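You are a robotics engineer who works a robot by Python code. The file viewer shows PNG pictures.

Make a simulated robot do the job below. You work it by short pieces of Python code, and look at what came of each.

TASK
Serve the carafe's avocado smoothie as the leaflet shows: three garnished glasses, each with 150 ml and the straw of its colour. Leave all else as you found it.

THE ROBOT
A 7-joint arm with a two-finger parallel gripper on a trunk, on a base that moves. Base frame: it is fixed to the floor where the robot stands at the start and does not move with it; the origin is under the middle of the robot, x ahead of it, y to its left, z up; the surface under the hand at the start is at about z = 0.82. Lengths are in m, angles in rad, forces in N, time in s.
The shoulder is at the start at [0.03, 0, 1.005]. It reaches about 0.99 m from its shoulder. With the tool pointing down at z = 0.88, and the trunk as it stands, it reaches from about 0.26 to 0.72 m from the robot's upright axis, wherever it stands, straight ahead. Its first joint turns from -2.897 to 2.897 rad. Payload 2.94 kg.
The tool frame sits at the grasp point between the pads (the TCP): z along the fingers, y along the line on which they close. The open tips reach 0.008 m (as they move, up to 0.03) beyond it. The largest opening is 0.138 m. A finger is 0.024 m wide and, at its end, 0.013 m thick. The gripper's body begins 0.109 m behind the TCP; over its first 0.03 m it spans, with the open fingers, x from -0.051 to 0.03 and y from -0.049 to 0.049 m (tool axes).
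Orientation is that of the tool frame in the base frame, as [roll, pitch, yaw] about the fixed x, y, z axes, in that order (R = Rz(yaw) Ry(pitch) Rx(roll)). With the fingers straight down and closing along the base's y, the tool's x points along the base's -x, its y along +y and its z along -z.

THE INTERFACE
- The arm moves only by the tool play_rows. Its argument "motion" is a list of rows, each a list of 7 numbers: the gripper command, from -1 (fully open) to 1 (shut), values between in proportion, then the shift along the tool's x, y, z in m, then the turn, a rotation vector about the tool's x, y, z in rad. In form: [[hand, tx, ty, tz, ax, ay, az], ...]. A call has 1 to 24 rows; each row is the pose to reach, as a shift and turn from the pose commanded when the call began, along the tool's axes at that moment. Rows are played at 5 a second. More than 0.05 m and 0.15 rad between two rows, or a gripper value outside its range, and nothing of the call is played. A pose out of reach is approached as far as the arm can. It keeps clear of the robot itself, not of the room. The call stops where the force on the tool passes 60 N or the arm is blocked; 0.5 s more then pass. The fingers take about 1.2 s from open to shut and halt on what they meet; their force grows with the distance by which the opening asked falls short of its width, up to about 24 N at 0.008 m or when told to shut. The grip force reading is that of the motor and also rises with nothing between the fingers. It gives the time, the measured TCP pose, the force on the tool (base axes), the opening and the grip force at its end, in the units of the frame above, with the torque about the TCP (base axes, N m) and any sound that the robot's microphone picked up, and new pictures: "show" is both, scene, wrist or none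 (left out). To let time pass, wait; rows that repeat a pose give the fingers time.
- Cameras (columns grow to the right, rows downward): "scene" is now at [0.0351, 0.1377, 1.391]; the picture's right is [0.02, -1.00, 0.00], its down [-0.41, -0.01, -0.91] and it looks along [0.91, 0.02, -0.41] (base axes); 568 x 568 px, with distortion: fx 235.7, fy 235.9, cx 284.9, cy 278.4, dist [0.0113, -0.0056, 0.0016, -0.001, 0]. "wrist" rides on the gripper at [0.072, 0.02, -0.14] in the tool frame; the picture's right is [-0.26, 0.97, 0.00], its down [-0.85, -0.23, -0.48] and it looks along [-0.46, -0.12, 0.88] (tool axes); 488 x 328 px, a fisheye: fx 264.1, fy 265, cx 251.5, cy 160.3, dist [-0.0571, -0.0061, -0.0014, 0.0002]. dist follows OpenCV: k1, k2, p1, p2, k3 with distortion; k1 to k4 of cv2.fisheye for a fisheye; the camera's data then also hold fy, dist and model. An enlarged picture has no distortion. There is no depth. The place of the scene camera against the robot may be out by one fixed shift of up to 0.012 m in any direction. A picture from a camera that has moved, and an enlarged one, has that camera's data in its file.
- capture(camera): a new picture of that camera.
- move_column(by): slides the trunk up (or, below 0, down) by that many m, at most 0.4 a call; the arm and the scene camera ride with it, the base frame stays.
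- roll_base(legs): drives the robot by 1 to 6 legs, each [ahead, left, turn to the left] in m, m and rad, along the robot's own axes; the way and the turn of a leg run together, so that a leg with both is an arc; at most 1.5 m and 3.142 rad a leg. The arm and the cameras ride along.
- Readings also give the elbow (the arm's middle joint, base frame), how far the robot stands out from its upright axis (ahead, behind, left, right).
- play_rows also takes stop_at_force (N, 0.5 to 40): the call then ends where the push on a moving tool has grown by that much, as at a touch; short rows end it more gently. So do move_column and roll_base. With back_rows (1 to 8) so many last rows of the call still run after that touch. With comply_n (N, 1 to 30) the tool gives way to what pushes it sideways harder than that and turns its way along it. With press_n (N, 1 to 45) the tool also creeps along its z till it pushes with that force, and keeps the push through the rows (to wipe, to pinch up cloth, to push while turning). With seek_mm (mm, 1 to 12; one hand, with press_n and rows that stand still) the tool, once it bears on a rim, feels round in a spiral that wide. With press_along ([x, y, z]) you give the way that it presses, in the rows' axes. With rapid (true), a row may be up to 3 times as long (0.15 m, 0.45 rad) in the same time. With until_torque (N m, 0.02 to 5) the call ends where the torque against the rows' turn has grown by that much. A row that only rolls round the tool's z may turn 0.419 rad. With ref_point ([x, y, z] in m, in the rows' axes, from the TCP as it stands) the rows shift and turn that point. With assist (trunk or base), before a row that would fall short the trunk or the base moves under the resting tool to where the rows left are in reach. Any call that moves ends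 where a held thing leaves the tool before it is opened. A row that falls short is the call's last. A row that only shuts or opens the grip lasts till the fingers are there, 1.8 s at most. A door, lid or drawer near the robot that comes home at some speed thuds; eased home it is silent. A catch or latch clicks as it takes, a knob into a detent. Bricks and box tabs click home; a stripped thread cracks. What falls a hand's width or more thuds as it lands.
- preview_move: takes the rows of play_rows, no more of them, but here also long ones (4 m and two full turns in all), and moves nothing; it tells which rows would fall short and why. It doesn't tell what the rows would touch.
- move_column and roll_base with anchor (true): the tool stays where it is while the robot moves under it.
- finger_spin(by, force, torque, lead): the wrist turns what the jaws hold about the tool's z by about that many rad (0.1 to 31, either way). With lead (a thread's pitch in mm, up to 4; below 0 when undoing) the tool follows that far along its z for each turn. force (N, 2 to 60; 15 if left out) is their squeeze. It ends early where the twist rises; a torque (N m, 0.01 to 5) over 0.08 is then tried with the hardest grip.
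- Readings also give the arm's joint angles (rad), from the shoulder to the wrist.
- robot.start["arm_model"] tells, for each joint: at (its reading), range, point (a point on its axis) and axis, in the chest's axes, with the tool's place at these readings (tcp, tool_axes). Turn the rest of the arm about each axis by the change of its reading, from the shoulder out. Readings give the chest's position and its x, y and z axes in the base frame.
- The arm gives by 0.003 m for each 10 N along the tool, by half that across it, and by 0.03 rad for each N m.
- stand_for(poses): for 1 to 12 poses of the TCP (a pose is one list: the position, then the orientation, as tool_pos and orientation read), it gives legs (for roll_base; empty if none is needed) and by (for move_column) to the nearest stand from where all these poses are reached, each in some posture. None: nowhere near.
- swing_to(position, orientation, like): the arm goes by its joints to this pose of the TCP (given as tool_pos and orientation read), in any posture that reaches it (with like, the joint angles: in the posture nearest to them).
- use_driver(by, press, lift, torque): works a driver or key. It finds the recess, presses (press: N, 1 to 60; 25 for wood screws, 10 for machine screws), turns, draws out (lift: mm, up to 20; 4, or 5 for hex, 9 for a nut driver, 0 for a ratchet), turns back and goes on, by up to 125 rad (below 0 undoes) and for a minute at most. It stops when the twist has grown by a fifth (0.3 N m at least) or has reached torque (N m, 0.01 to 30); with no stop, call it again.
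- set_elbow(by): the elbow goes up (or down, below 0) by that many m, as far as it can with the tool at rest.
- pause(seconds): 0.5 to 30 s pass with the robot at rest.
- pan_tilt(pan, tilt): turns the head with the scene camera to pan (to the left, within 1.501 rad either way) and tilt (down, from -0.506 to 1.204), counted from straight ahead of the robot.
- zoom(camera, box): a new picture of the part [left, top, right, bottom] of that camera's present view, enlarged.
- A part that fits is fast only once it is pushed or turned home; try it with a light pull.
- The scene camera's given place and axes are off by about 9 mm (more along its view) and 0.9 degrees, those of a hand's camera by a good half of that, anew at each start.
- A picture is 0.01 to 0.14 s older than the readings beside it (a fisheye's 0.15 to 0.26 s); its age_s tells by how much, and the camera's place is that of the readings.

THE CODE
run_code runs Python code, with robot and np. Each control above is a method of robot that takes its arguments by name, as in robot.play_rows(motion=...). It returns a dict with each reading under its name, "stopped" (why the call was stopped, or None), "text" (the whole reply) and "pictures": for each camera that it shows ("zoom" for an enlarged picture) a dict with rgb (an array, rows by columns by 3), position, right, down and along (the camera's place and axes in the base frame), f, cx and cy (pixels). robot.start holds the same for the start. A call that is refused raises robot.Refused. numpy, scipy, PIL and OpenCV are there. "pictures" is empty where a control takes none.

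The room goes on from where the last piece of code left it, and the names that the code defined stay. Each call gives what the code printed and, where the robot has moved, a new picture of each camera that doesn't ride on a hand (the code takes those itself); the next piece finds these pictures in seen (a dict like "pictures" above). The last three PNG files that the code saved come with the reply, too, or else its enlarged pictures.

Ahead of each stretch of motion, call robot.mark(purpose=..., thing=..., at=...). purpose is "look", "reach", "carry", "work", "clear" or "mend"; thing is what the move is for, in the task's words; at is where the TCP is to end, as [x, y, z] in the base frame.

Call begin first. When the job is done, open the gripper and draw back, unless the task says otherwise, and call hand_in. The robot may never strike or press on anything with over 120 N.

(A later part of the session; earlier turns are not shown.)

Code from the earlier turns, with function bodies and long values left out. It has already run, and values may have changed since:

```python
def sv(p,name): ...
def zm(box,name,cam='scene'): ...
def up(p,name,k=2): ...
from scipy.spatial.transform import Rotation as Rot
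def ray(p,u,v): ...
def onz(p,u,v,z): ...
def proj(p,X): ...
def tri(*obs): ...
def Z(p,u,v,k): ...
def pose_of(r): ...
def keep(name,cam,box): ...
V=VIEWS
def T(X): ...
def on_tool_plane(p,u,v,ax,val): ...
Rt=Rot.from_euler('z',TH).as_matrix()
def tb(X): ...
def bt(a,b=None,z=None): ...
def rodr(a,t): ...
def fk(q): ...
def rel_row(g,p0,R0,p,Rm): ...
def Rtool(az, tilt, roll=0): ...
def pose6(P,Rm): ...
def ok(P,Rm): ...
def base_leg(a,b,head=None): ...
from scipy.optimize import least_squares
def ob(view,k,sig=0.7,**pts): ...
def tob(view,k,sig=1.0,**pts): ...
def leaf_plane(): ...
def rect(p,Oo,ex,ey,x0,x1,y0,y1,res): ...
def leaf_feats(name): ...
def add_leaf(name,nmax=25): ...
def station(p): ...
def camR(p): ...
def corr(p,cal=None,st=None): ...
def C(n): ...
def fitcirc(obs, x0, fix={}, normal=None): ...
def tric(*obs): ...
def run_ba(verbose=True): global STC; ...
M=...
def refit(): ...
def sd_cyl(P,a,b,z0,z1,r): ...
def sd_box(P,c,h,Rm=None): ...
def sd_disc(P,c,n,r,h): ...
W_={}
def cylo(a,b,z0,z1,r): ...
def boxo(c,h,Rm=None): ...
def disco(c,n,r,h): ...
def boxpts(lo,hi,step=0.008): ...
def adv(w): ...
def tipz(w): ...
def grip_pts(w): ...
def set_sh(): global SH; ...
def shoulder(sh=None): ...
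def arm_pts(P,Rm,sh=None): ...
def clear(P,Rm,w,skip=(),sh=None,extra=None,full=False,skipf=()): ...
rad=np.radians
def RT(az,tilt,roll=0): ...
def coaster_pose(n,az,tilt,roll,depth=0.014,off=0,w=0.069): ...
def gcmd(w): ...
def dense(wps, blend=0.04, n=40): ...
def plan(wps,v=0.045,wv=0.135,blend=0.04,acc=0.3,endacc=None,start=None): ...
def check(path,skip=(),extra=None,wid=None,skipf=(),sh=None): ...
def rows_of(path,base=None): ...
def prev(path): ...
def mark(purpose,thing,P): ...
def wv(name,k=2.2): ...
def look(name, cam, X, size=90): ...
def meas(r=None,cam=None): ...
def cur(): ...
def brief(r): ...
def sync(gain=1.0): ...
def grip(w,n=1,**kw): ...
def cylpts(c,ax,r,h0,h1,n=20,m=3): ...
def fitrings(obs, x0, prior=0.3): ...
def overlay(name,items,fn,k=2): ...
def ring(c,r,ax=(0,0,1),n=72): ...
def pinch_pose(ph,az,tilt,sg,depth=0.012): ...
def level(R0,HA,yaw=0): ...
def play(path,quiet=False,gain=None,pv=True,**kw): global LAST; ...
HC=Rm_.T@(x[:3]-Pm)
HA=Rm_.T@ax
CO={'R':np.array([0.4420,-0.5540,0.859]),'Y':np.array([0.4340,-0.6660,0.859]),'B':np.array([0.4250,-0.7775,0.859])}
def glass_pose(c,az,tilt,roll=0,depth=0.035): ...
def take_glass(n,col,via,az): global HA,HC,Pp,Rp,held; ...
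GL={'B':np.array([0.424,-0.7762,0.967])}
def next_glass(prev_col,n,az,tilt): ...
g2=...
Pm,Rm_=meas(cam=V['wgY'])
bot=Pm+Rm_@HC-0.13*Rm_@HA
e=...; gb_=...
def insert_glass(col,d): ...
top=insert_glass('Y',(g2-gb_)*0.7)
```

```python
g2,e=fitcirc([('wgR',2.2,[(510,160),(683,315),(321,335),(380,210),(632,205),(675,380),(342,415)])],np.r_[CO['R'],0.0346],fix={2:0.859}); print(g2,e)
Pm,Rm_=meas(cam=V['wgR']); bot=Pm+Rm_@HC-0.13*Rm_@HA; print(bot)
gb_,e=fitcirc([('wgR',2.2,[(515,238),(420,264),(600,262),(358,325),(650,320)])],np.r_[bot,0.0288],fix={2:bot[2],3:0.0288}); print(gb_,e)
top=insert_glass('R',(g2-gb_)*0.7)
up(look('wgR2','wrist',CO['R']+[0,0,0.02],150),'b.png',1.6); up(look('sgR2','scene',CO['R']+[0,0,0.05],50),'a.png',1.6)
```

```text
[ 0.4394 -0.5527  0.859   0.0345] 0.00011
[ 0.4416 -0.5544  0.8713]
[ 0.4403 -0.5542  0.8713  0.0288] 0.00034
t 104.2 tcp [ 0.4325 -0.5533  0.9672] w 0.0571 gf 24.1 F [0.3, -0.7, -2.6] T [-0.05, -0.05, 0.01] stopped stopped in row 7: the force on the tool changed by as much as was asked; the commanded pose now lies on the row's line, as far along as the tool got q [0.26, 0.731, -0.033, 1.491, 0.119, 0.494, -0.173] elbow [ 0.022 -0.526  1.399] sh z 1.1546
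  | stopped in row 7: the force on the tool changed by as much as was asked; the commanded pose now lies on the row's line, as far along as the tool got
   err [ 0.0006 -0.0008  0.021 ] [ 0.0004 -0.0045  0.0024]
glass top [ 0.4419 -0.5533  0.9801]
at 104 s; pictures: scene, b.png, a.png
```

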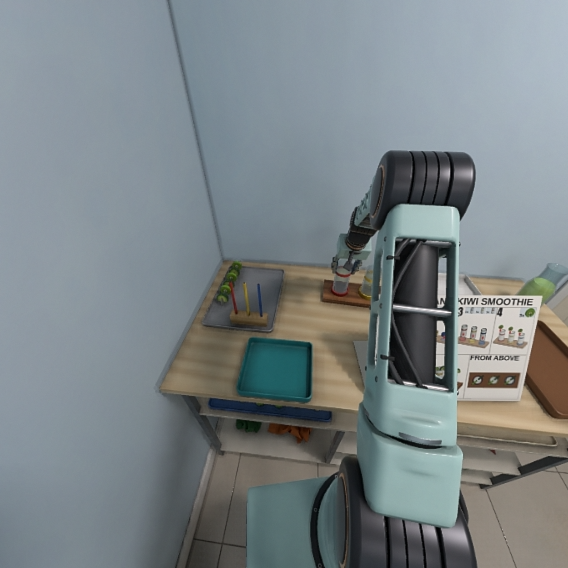

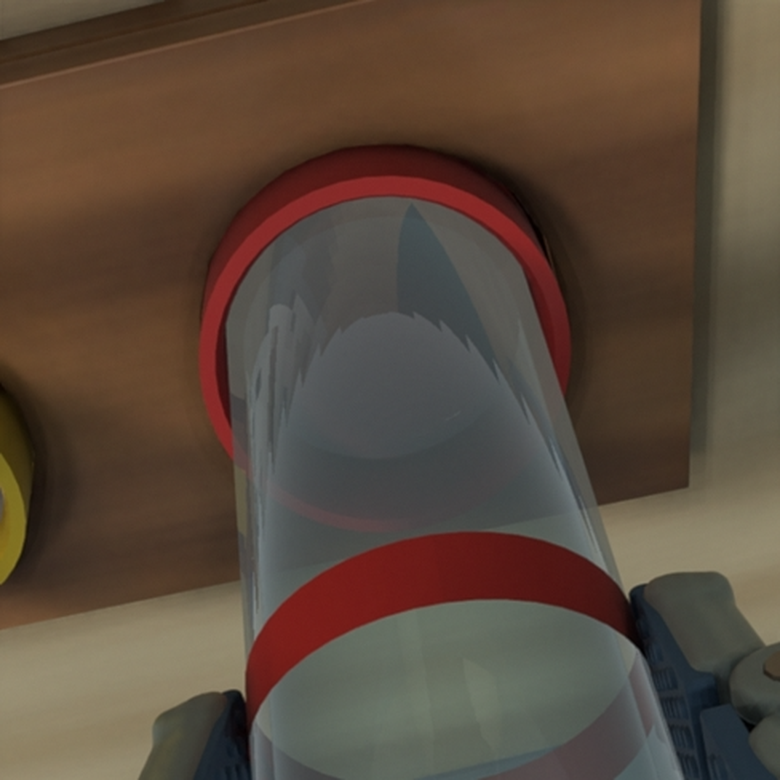

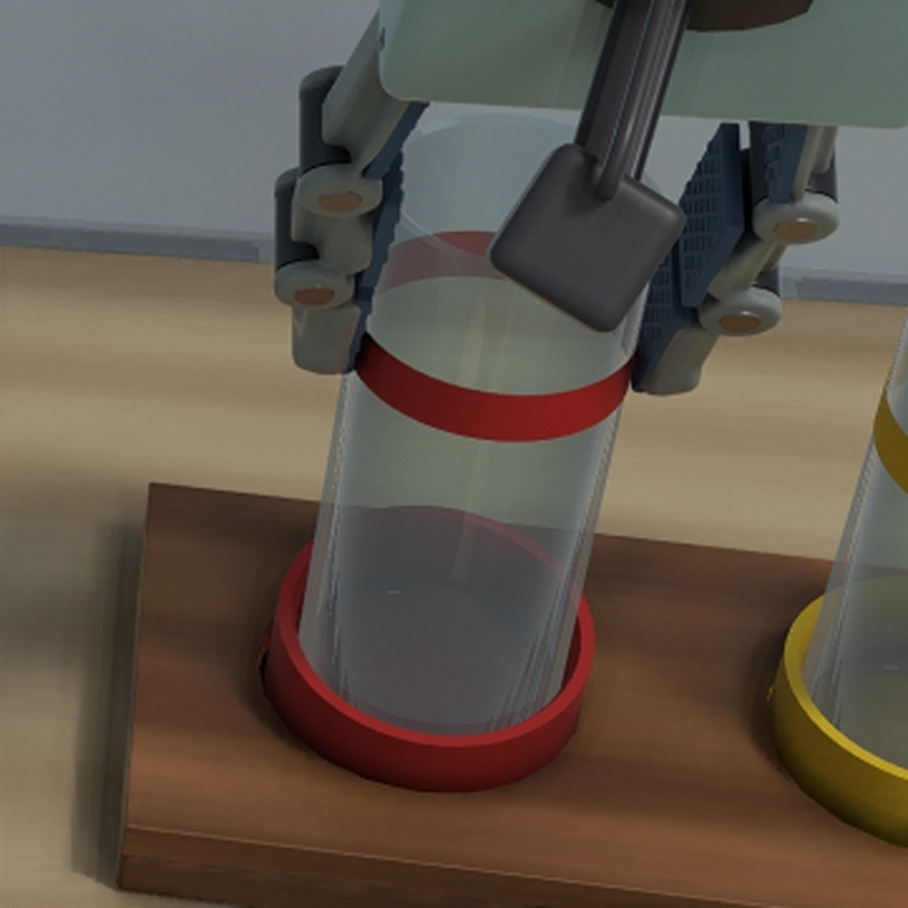

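```python
o=[('wgR2',1.6,[(390,176),(571,340),(199,350),(255,232),(515,222),(566,400),(228,452),(390,532)],0.0346,0),('sgR2',1.6,[(270,610),(440,746),(596,640),(330,708),(560,710),(420,506),(305,543)],0.0346,0)]
print(fitrings(o,CO['R'],prior=1)); print(fitrings(o[:1],CO['R'],prior=1))
print('recess',fitcirc([('sgR2',1.6,[(260,662),(445,792),(350,768),(540,765)])],np.r_[CO['R'],0.0357],fix={2:0.842,3:0.0355}))
print('s15 coasters',fitcirc([('s15',1.6,[(116,412),(190,369),(274,435),(205,476)])],np.r_[CO['R'],0.0346],fix={0:0.441,3:0.0346}),fitcirc([('s15',1.6,[(375,440),(440,396),(538,465),(475,507)])],np.r_[CO['Y'],0.0346],fix={0:0.433,3:0.0346}))
up(look('sgY2','scene',CO['Y']+[0,0.04,0.0],50),'a.png',2)
```

```text
(array([ 0.4379, -0.5534,  0.8628, -0.1364,  0.013 ]), array([0.0003, 0.0001, 0.0004, 0.006 , 0.0109]), 2.78)
(array([ 0.4376, -0.5525,  0.8645, -0.1298,  0.0109]), array([0.0005, 0.0002, 0.0009, 0.0173, 0.0205]), 0.39)
recess (array([ 0.4416, -0.555 ,  0.842 ,  0.0355]), 0.00036)
s15 coasters (array([ 0.441 , -0.5536,  0.859 ,  0.0346]), 0.00028) (array([ 0.433 , -0.666 ,  0.8599,  0.0346]), 0.00037)
at 104 s; pictures: a.png
```

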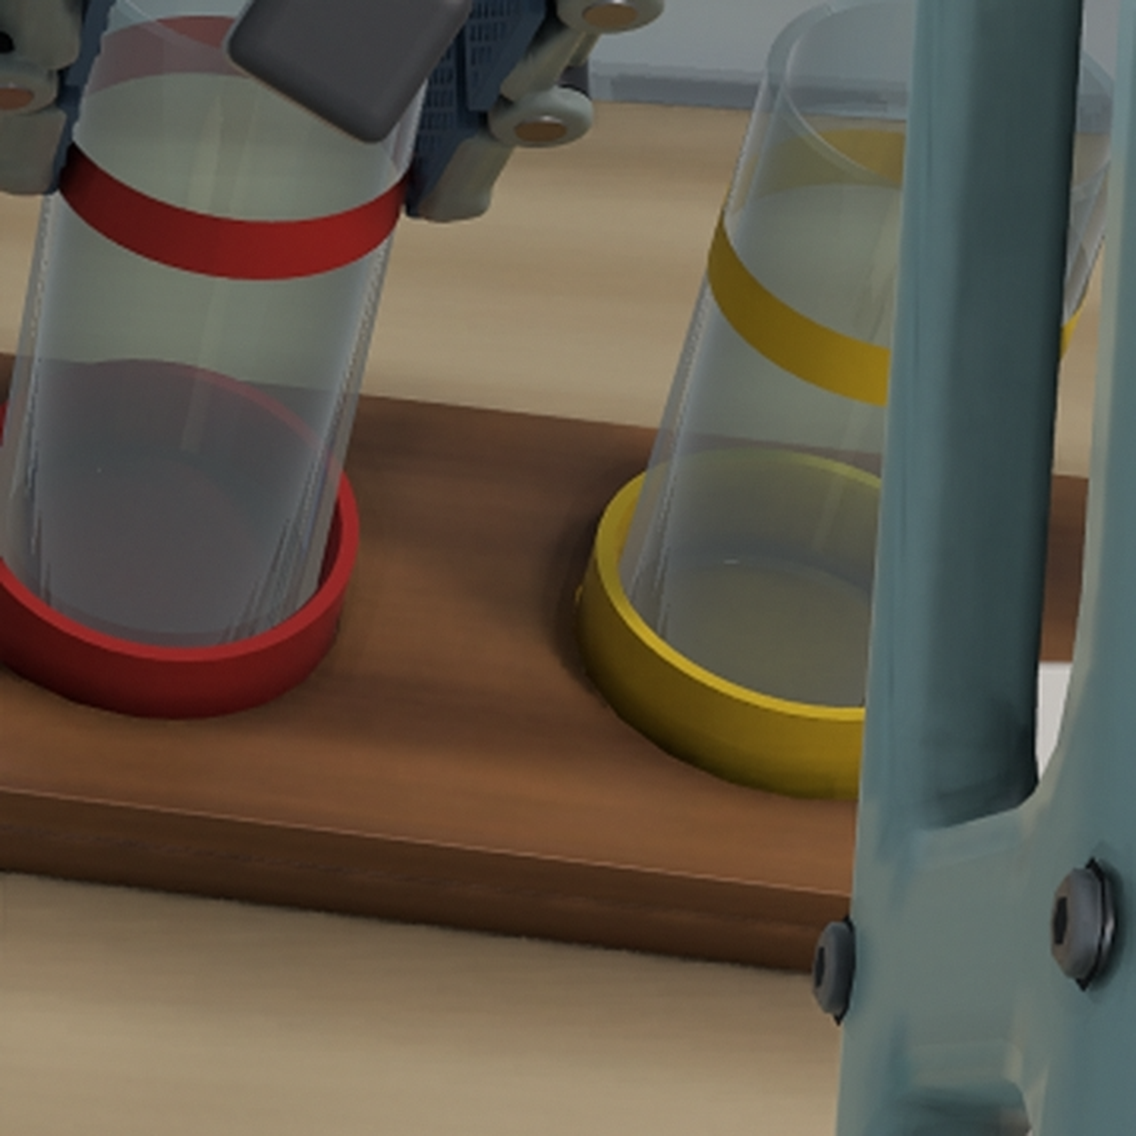

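```python
P0,R0=cur(); mark('mend','red glass',P0+[0.002,0,-0.012])
r=play([(P0+[0.0015,0,0.001],R0,0.046),(P0+[0.0025,0,0.002],R0,0.046),(P0+[0.0025,0,0.002],R0,0.046)],gain=0)
up(look('wgR3','wrist',CO['R']+[0,0,0.02],150),'b.png',1.6); up(look('sgR3','scene',CO['R']+[0,0,0.05],50),'a.png',1.6)
```

```text
t 104.8 tcp [ 0.4334 -0.5529  0.9696] w 0.0571 gf 24.2 F [1.1, -0.1, -1.7] T [0.0, -0.05, 0.01] stopped None q [0.258, 0.731, -0.035, 1.482, 0.119, 0.503, -0.171] elbow [ 0.022 -0.526  1.399] sh z 1.1546
   err [-0.0017  0.0001  0.0003] [-0.0006 -0.0009  0.0004]
at 105 s; pictures: scene, b.png, a.png
```

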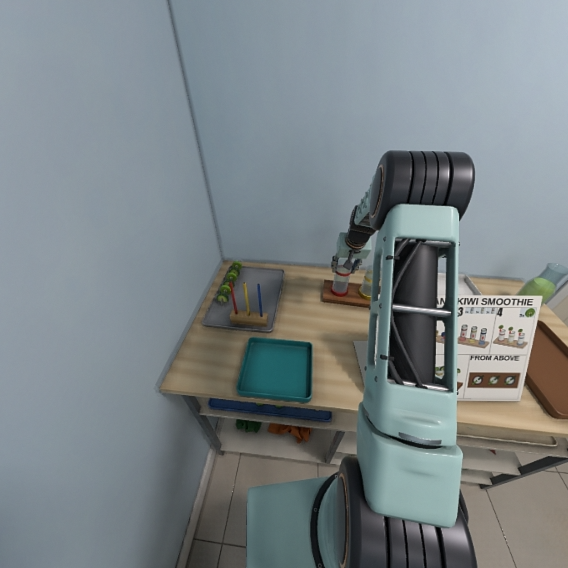

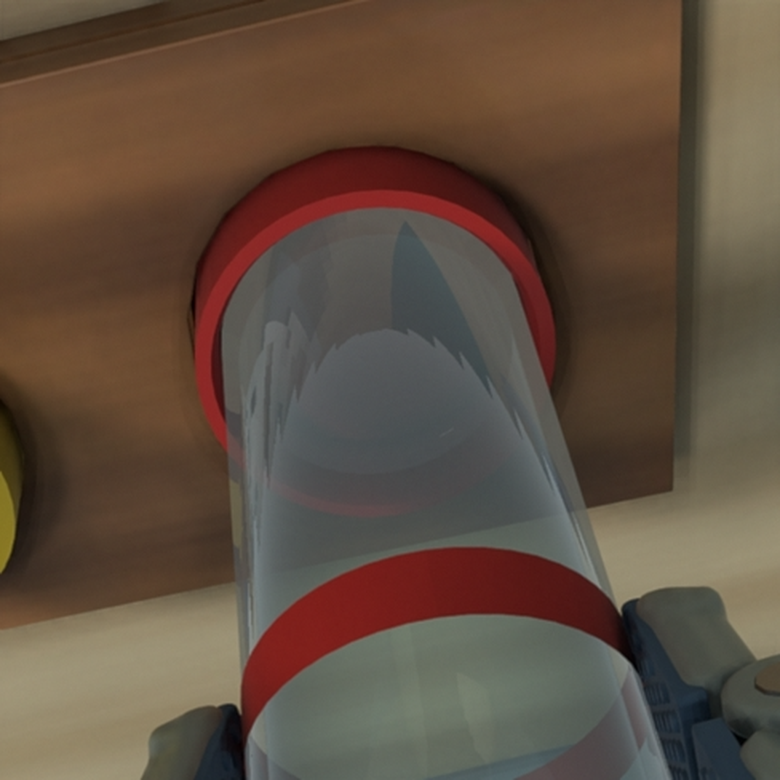

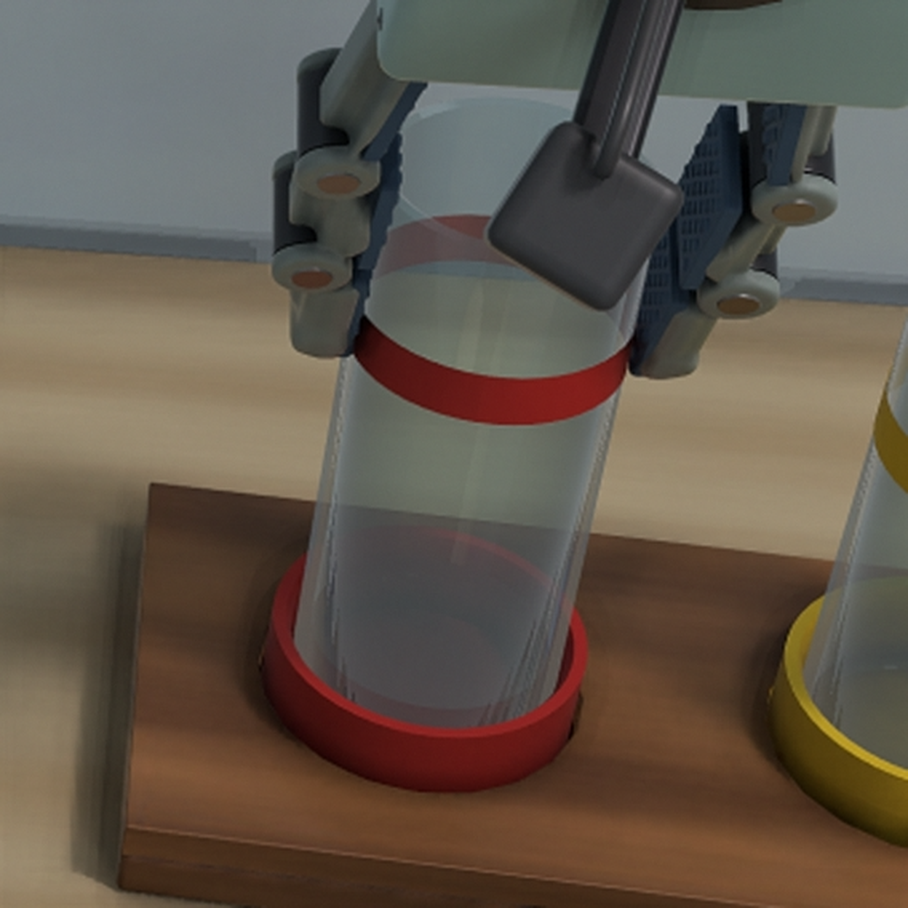

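```python
o=[('wgR3',1.6,[(385,190),(555,345),(195,360),(250,245),(502,235),(550,390),(224,450),(380,518)],0.0346,0),('sgR3',1.6,[(268,620),(445,738),(587,650),(330,703),(555,710),(415,526),(302,555)],0.0346,0)]
print(fitrings(o,CO['R'],prior=1)); print(fitrings(o[:1],CO['R'],prior=1)); print(fitrings(o[1:],CO['R'],prior=1))
Pm,Rm_=meas(cam=V['wgR3']); bot=Pm+Rm_@HC-0.13*Rm_@HA; print(bot,Rm_@HA)
def silh(view,k,pts,c0,r):
    # vertical cylinder of radius r from silhouette points
    p=C(view); rs=[ray(*Z(p,u,v,k)) for u,v in pts]; rs=[(tb(o),Rt.T@d) for o,d in rs]
    def f(x):
        return [abs(np.cross(np.r_[x,0]-o*[1,1,0],d*[1,1,0]/np.linalg.norm(d[:2]))[2])-r for o,d in rs]
    s=least_squares(f,c0[:2]); return s.x,s.fun
print('glass by silhouettes',silh('wgR3',1.6,[(222,330),(232,560),(530,320),(600,545)],bot,0.0288))
print('glass band',fitrings([('wgR3',1.6,[(465,547),(330,585),(250,680),(580,580),(620,635)],0.0292,0),('sgR3',1.6,[(515,424),(420,407),(600,400),(356,360)],0.0292,0)],bot+[0,0,0.09],prior=0.005))
```

```text
(array([ 0.44  , -0.5539,  0.8587, -0.0048,  0.0076]), array([0.0003, 0.0001, 0.0004, 0.0045, 0.0083]), 0.95)
(array([ 0.4399, -0.5538,  0.8592, -0.011 ,  0.006 ]), array([0.0006, 0.0002, 0.0009, 0.0133, 0.0161]), 0.45)
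(array([ 0.4327, -0.5526,  0.8653,  0.0096,  0.0111]), array([0.0037, 0.0008, 0.0034, 0.0075, 0.0106]), 0.42)
[ 0.443  -0.5529  0.8526] [-0.002  -0.0011  1.    ]
glass by silhouettes (array([ 0.4362, -0.5528]), array([ 0.0004, -0.0004,  0.0002, -0.0002]))
glass band (array([ 0.4438, -0.5533,  0.94  , -0.    ,  0.0011]), array([0.0006, 0.0002, 0.0006, 0.0049, 0.0048]), 1.03)
at 105 s; pictures: none, as the robot has not moved
```

```python
P0,R0=cur(); mark('carry','red glass',P0+[0,0,-0.015])
r=play([(P0+[0,-0.0003,-0.003*i],R0,0.046) for i in range(1,9)],gain=0,stop_at_force=6)
Pm,Rm_=meas(); top=Pm+Rm_@HC; print('glass top',top)
up(look('wgR4','wrist',CO['R']+[0,0,0.02],150),'b.png',1.6); up(look('sgR4','scene',CO['R']+[0,0,0.05],50),'a.png',1.6)
```

```text
t 106.1 tcp [ 0.435  -0.5545  0.9673] w 0.0571 gf 23.5 F [0.3, 0.1, 0.0] T [0.03, -0.04, 0.02] stopped stopped in row 4: the force on the tool changed by as much as was asked; the commanded pose now lies on the row's line, as far along as the tool got q [0.26, 0.738, -0.035, 1.478, 0.119, 0.499, -0.171] elbow [ 0.022 -0.523  1.396] sh z 1.1546
  | stopped in row 4: the force on the tool changed by as much as was asked; the commanded pose now lies on the row's line, as far along as the tool got
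   err [-0.     -0.0012  0.022 ] [-0.0015 -0.0025 -0.0007]
glass top [ 0.4443 -0.5545  0.9802]
at 106 s; pictures: scene, b.png, a.png
```

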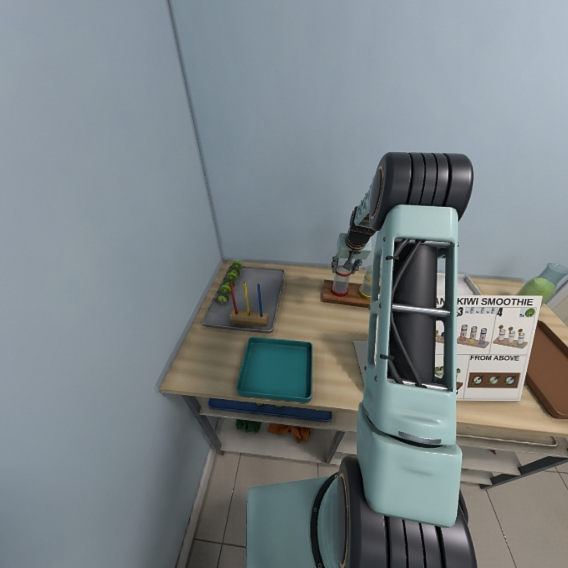

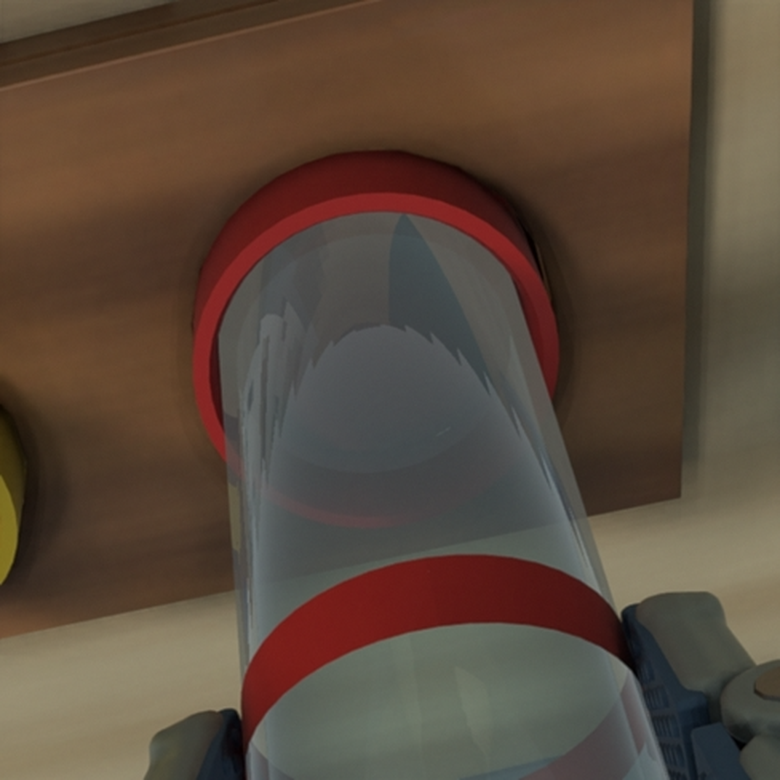

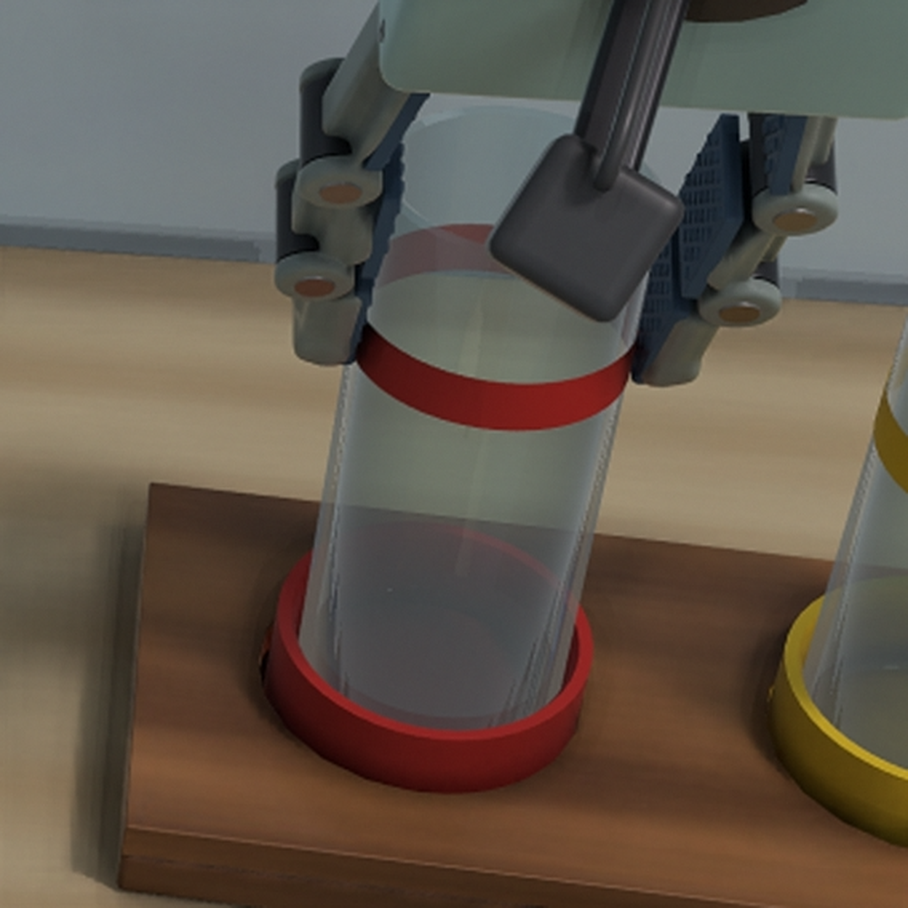

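```python
up(look('wgR5','wrist',CO['R']+[0,0,0.065],200),'a.png',2.2); up(look('wgR6','wrist',CO['R']+[0,0,-0.003],90),'b.png',2.2)
print('band lower',fitcirc([('w15_g',2.2,[(530,368),(440,390),(620,392),(358,495),(680,470),(510,625)])],[0.405,-0.176,0.915,0.029]))
print('band upper',fitcirc([('w15_g',2.2,[(535,408),(440,430),(620,428),(505,668),(400,635),(660,605)])],[0.405,-0.176,0.925,0.029],fix={3:0.0291}))
print('band lower',fitcirc([('w15_g',2.2,[(530,368),(440,390),(620,392),(358,495),(680,470),(510,625)])],[0.405,-0.176,0.915,0.029],fix={3:0.0291}))
```

```text
band lower (array([ 0.2976, -0.1526,  1.0504,  0.    ]), 0.0)
band upper (array([ 0.4053, -0.1754,  0.9263,  0.0291]), 0.00013)
band lower (array([ 0.4051, -0.1748,  0.9152,  0.0291]), 0.0001)
at 106 s; pictures: a.png, b.png
```

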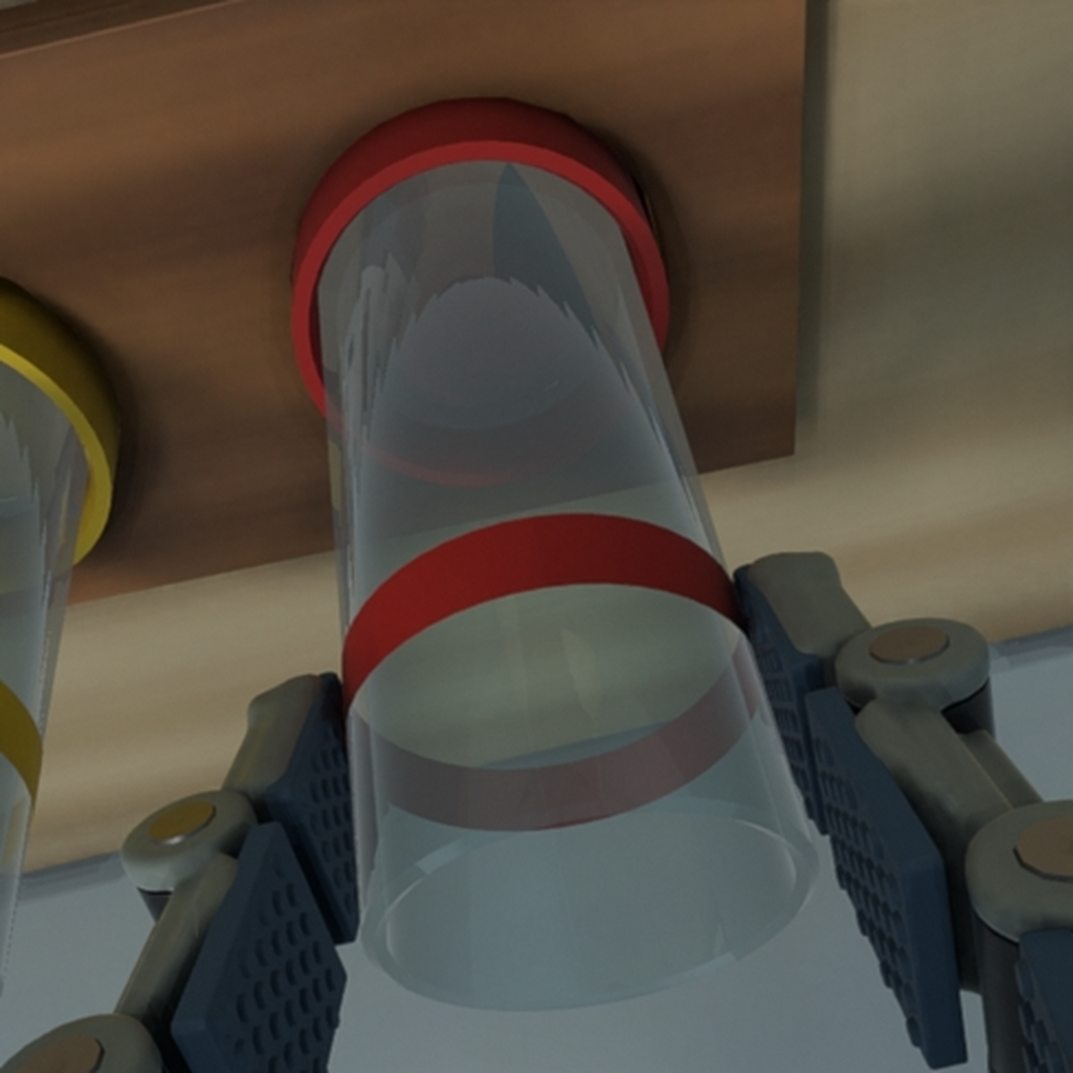

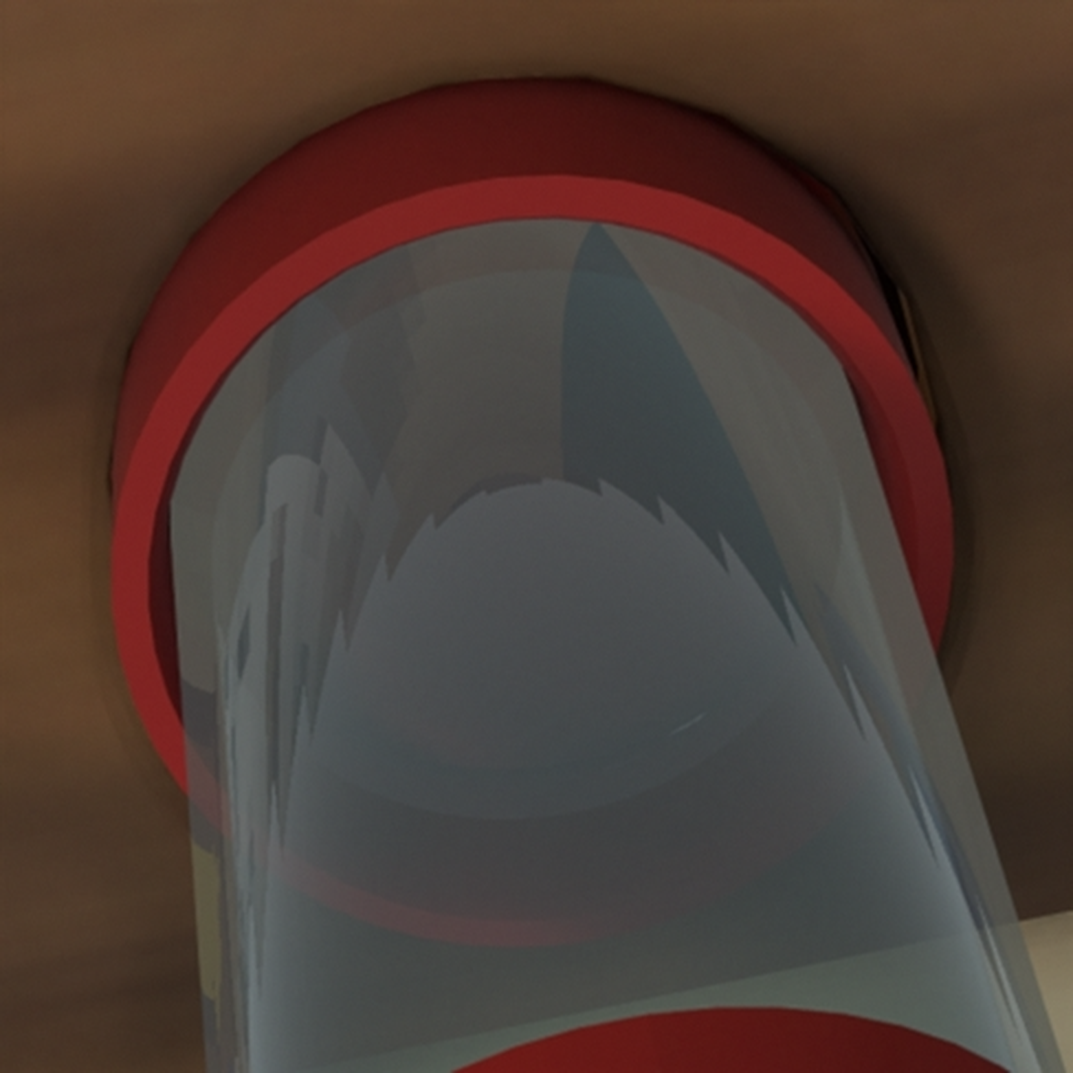

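```python
xc,sd,e=fitrings([('wgR6',2.2,[(550,175),(953,550),(111,585),(520,947),(230,320),(830,290),(940,650),(187,795)],0.0346,0)],CO['R'],prior=0.1); print('coaster',xc,sd,e)
og=[('wgR5',2.2,[(575,513),(450,540),(355,620),(680,540),(730,590),(520,769),(400,750),(690,715)],0.0291,-0.0402),('wgR5',2.2,[(595,583),(470,605),(380,665),(700,600),(510,830),(400,808),(690,780)],0.0291,-0.0291),('wgR5',2.2,[(363,930),(530,1010),(818,860)],0.0288,0),('wgR6',2.2,[(550,268),(215,530),(320,345),(510,817)],0.026,-0.1235)]
xg,sd,e=fitrings(og,top,prior=0.1); print('glass',xg,sd,e,'bottom',xg[:3]-0.13*np.r_[xg[3:],1])
```

```text
coaster [ 0.4409 -0.5542  0.8593 -0.023   0.0023] [0.0005 0.0002 0.0009 0.0139 0.016 ] 0.84
glass [ 0.4454 -0.5533  0.9791  0.0543  0.0073] [0.0002 0.0001 0.0002 0.0018 0.0026] 2.32 bottom [ 0.4383 -0.5542  0.8491]
at 106 s; pictures: none, as the robot has not moved
```

```python
P0,R0=cur(); axg=np.r_[xg[3:],1]; axg/=np.linalg.norm(axg); botg=xg[:3]-0.13*axg
Pm,Rm_=meas(cam=V['wgR5']); HC=Rm_.T@(xg[:3]-Pm); HA=Rm_.T@axg
v=np.cross(axg,[0,0,1])*0.85; dR=Rot.from_rotvec(v).as_matrix()
tgt=np.r_[xc[0],xc[1]+0.0003,botg[2]+0.003]
P1=tgt+dR@(P0-botg); R1=dR@R0; print(P1-P0)
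mark('mend','red glass',P1-[0,0,0.015])
r=play(plan([(P1,R1,0.046)],v=0.004,wv=0.02,acc=0.6)+[(P1+[0,0,-0.003*i],R1,0.046) for i in range(1,9)],gain=0,stop_at_force=6)
Pm,Rm_=meas(); top=Pm+Rm_@HC; print('glass top',top)
up(look('wgR7','wrist',CO['R']+[0,0,0.065],200),'b.png',1.8); up(look('sgR7','scene',CO['R']+[0,0,0.05],50),'a.png',1.6)
```

```text
[-0.0029 -0.0004  0.0027]
t 109.0 tcp [ 0.4318 -0.5525  0.9546] w 0.0571 gf 24.1 F [0.0, 0.1, 0.2] T [0.03, -0.01, 0.01] stopped stopped in row 12: the force on the tool changed by as much as was asked; the commanded pose now lies on the row's line, as far along as the tool got q [0.272, 0.735, -0.016, 1.541, 0.129, 0.401, -0.187] elbow [ 0.02  -0.529  1.398] sh z 1.1546
  | stopped in row 12: the force on the tool changed by as much as was asked; the commanded pose now lies on the row's line, as far along as the tool got
   err [-0.0007  0.0022  0.0088] [-0.0035  0.0088  0.0005]
glass top [ 0.4413 -0.5515  0.967 ]
at 109 s; pictures: scene, b.png, a.png
```

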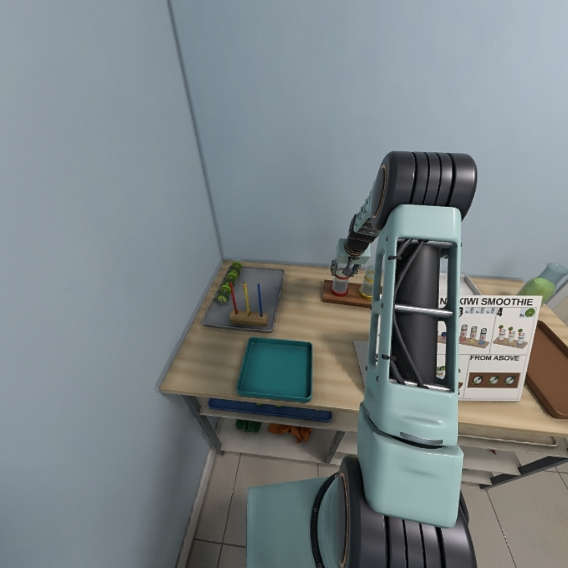

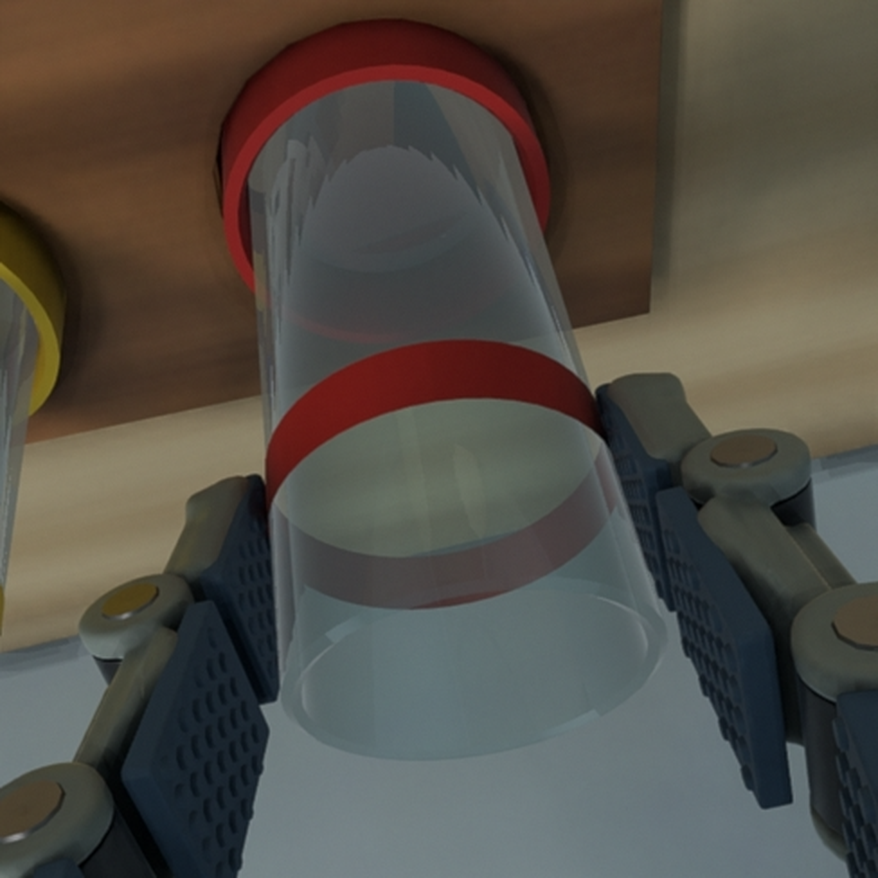

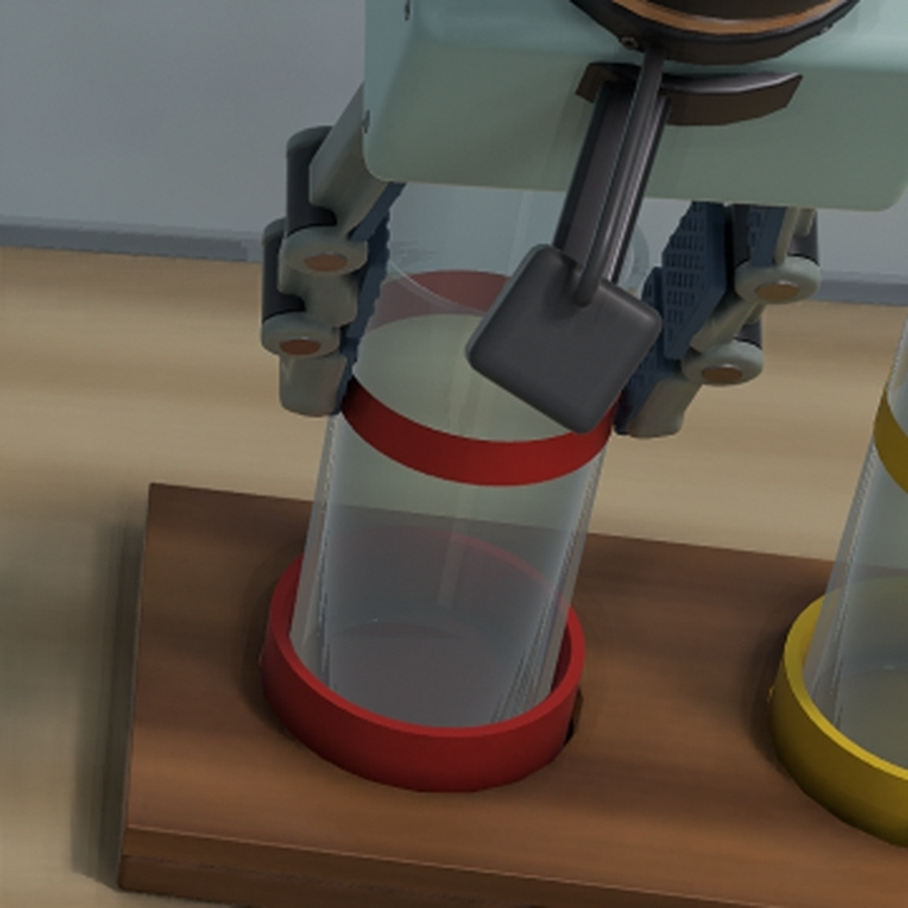

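```python
GL['R']=np.array([0.4408,-0.5525,0.967])
liq=[('s3_car',1.8,[(479,328),(525,305),(714,410),(665,437),(560,405),(640,340)]),('w2_car',2,[(408,485),(430,463),(543,530),(515,552),(455,530),(500,483)]),('w5_car',2,[(232,316),(387,333),(300,307),(330,340)])]
cl,e=fitcirc(liq,[0.37,-1.17,1.0,0.035]); print('liquid',cl,e)
def axis_rz(view,k,u,v,c):
    # closest approach of the ray to the vertical axis: radius and height
    o,d=ray(*Z(C(view),u,v,k)); o=tb(o); d=Rt.T@d; t=((np.array(c[:2])-o[:2])@d[:2])/(d[:2]@d[:2]); P=o+d*t
    return np.round([np.linalg.norm(P[:2]-c[:2]),P[2]],4)
for nm,k,pl in [('w5_car',2,dict(shL=(257,262),shR=(425,305),nbL=(210,348),nbR=(355,355),ntL=(85,468),ntR=(245,490),rimL=(7,520),rimR=(225,525),bL=(462,76),bR=(585,115),mL=(360,168),mR=(500,218))),('s3_car',1.8,dict(shL=(412,345),shR=(706,487),nbL=(527,288),nbR=(733,372),ntL=(605,205),ntR=(820,297),rimL=(617,168),rimR=(876,268),mL=(300,470),mR=(580,605))),('w2_car',2,dict(shL=(440,433),shR=(583,535),nbL=(395,488),ntL=(290,548),rimL=(234,572),rimR=(384,642),bL=(675,314),bR=(790,395)))]:
    print(nm,{n:tuple(axis_rz(nm,k,u,v,cl)) for n,(u,v) in pl.items()})
for z in (1.065,1.075,1.085):
    out=[]
    for nm,k,pl in [('s3_car',1.8,[(615,175),(670,152),(760,170),(840,213),(877,260),(850,280),(790,279),(700,249),(640,210)]),('w2_car',2,[(232,580),(260,558),(320,571),(370,603),(385,635),(360,651),(300,638),(255,610)])]:
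        P=np.array([tb(onz(*Z(C(nm),u,v,k),z))[:2]-cl[:2] for u,v in pl]); out.append([(int(np.degrees(np.arctan2(p[1],p[0]))),round(float(np.hypot(*p)),4)) for p in P])
    print(z,out)
```

```text
liquid [ 0.4358 -1.2583  0.9539  0.0294] 0.00142
w5_car {'shL': (np.float64(0.0387), np.float64(0.9354)), 'shR': (np.float64(0.0361), np.float64(0.9392)), 'nbL': (np.float64(0.0248), np.float64(0.9678)), 'nbR': (np.float64(0.0254), np.float64(0.963)), 'ntL': (np.float64(0.0245), np.float64(1.0069)), 'ntR': (np.float64(0.0274), np.float64(1.0106)), 'rimL': (np.float64(0.0301), np.float64(1.021)), 'rimR': (np.float64(0.0305), np.float64(1.0208)), 'bL': (np.float64(0.0396), np.float64(0.8217)), 'bR': (np.float64(0.0376), np.float64(0.8171)), 'mL': (np.float64(0.0393), np.float64(0.8865)), 'mR': (np.float64(0.0375), np.float64(0.8917))}
s3_car {'shL': (np.float64(0.0396), np.float64(0.9339)), 'shR': (np.float64(0.0398), np.float64(0.9356)), 'nbL': (np.float64(0.0274), np.float64(0.9697)), 'nbR': (np.float64(0.0242), np.float64(0.974)), 'ntL': (np.float64(0.0272), np.float64(1.0062)), 'ntR': (np.float64(0.0259), np.float64(1.008)), 'rimL': (np.float64(0.0313), np.float64(1.0189)), 'rimR': (np.float64(0.0302), np.float64(1.0235)), 'mL': (np.float64(0.0394), np.float64(0.8722)), 'mR': (np.float64(0.0396), np.float64(0.8773))}
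w2_car {'shL': (np.float64(0.0403), np.float64(0.9369)), 'shR': (np.float64(0.0378), np.float64(0.9383)), 'nbL': (np.float64(0.0276), np.float64(0.9665)), 'ntL': (np.float64(0.0266), np.float64(1.008)), 'rimL': (np.float64(0.029), np.float64(1.0258)), 'rimR': (np.float64(0.0295), np.float64(1.0198)), 'bL': (np.float64(0.038), np.float64(0.8175)), 'bR': (np.float64(0.0351), np.float64(0.8124))}
1.065 [[(113, 0.1007), (111, 0.0745), (124, 0.0592), (142, 0.0649), (148, 0.0841), (144, 0.0997), (138, 0.1109), (128, 0.1155), (120, 0.1109)], [(129, 0.0877), (126, 0.111), (118, 0.1225), (108, 0.1216), (101, 0.1097), (97, 0.0907), (107, 0.0733), (121, 0.0746)]]
1.075 [[(116, 0.1198), (115, 0.0939), (125, 0.0797), (139, 0.0849), (144, 0.1033), (141, 0.1189), (136, 0.1303), (128, 0.1349), (121, 0.1302)], [(125, 0.1097), (124, 0.1326), (117, 0.1442), (109, 0.1434), (103, 0.1314), (101, 0.1127), (108, 0.0964), (119, 0.0976)]]
1.085 [[(118, 0.1391), (118, 0.1137), (126, 0.1002), (137, 0.1051), (141, 0.1227), (139, 0.1382), (135, 0.1497), (128, 0.1544), (123, 0.1495)], [(123, 0.132), (122, 0.1543), (116, 0.166), (110, 0.1652), (105, 0.1532), (103, 0.135), (109, 0.1195), (118, 0.1207)]]
at 109 s; pictures: none, as the robot has not moved
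```

```python
RAILAZ=-2.1; nrail=np.array([np.cos(rad(RAILAZ)),np.sin(rad(RAILAZ)),0]); lrail=np.array([-nrail[1],nrail[0],0])
def onplane(view,k,u,v,P,n):
    o,d=ray(*Z(C(view),u,v,k)); o=tb(o); d=Rt.T@d; return o+d*((np.array(P)-o)@n)/(d@n)
def fitdisc(obs,c0,n0,r=None,free_n=False):
    # obs: (view,k,points,offset along the normal); upright disc
    rs=[(ray(*Z(C(vw),u,v,k)),h) for vw,k,pl,h in obs for u,v in pl]
    Oo=np.array([tb(x[0][0]) for x in rs]); D=np.array([Rt.T@x[0][1] for x in rs]); hh=np.array([x[1] for x in rs])
    az0=np.arctan2(n0[1],n0[0]); el0=np.arcsin(n0[2])
    def nn(x): return np.array([np.cos(x[4])*np.cos(x[5]),np.sin(x[4])*np.cos(x[5]),np.sin(x[5])])
    def f(x):
        n=nn(x); c=x[:3]+hh[:,None]*n; t=((c-Oo)@n)/(D@n); Q=Oo+D*t[:,None]-c; e=Q/np.linalg.norm(Q,axis=1)[:,None]
        g=np.cross(np.cross(n,e),D); wgt=np.abs((g*e).sum(1))/np.linalg.norm(g,axis=1)
        s=0.1 if free_n else 0.002
        return np.r_[(np.linalg.norm(Q,axis=1)-x[3])*wgt/0.0003,(x[4]-az0)/s,(x[5]-el0)/s,(x[3]-(r or 0.021))/(0.0001 if r else 0.003),(x[:3]-c0)/0.01]
    s=least_squares(f,np.r_[c0,r or 0.021,az0,el0],x_scale=0.001); return s.x[:3],s.x[3],nn(s.x),round(float(np.sqrt(np.mean(s.fun**2))),2)
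print(fitdisc([('w15_g',2.2,[(705,135),(820,150),(945,75),(890,52),(735,92),(900,120),(745,155)],-0.0055),('w15_g',2.2,[(800,205),(715,185),(900,175)],0.0055),('w7_sl',2.2,[(550,280),(600,238),(783,355),(720,388),(640,365),(575,320)],-0.0055),('w7_sl',2.2,[(690,434),(600,400),(545,340)],0.0055)],np.array([0.383,-0.0994,0.859]),nrail,free_n=True))
up(look('s_sl','scene',[0.44,-0.1,0.86],48),'a.png',2)
for n in 'RYB': W_['G'+n]=cylo(GL[n][0],GL[n][1],0.83,0.967,0.0288)
```

```text
(array([ 0.3836, -0.0992,  0.8561]), np.float64(0.021460127465738905), array([ 0.9998, -0.0176, -0.0002]), 1.84)
at 109 s; pictures: a.png
```

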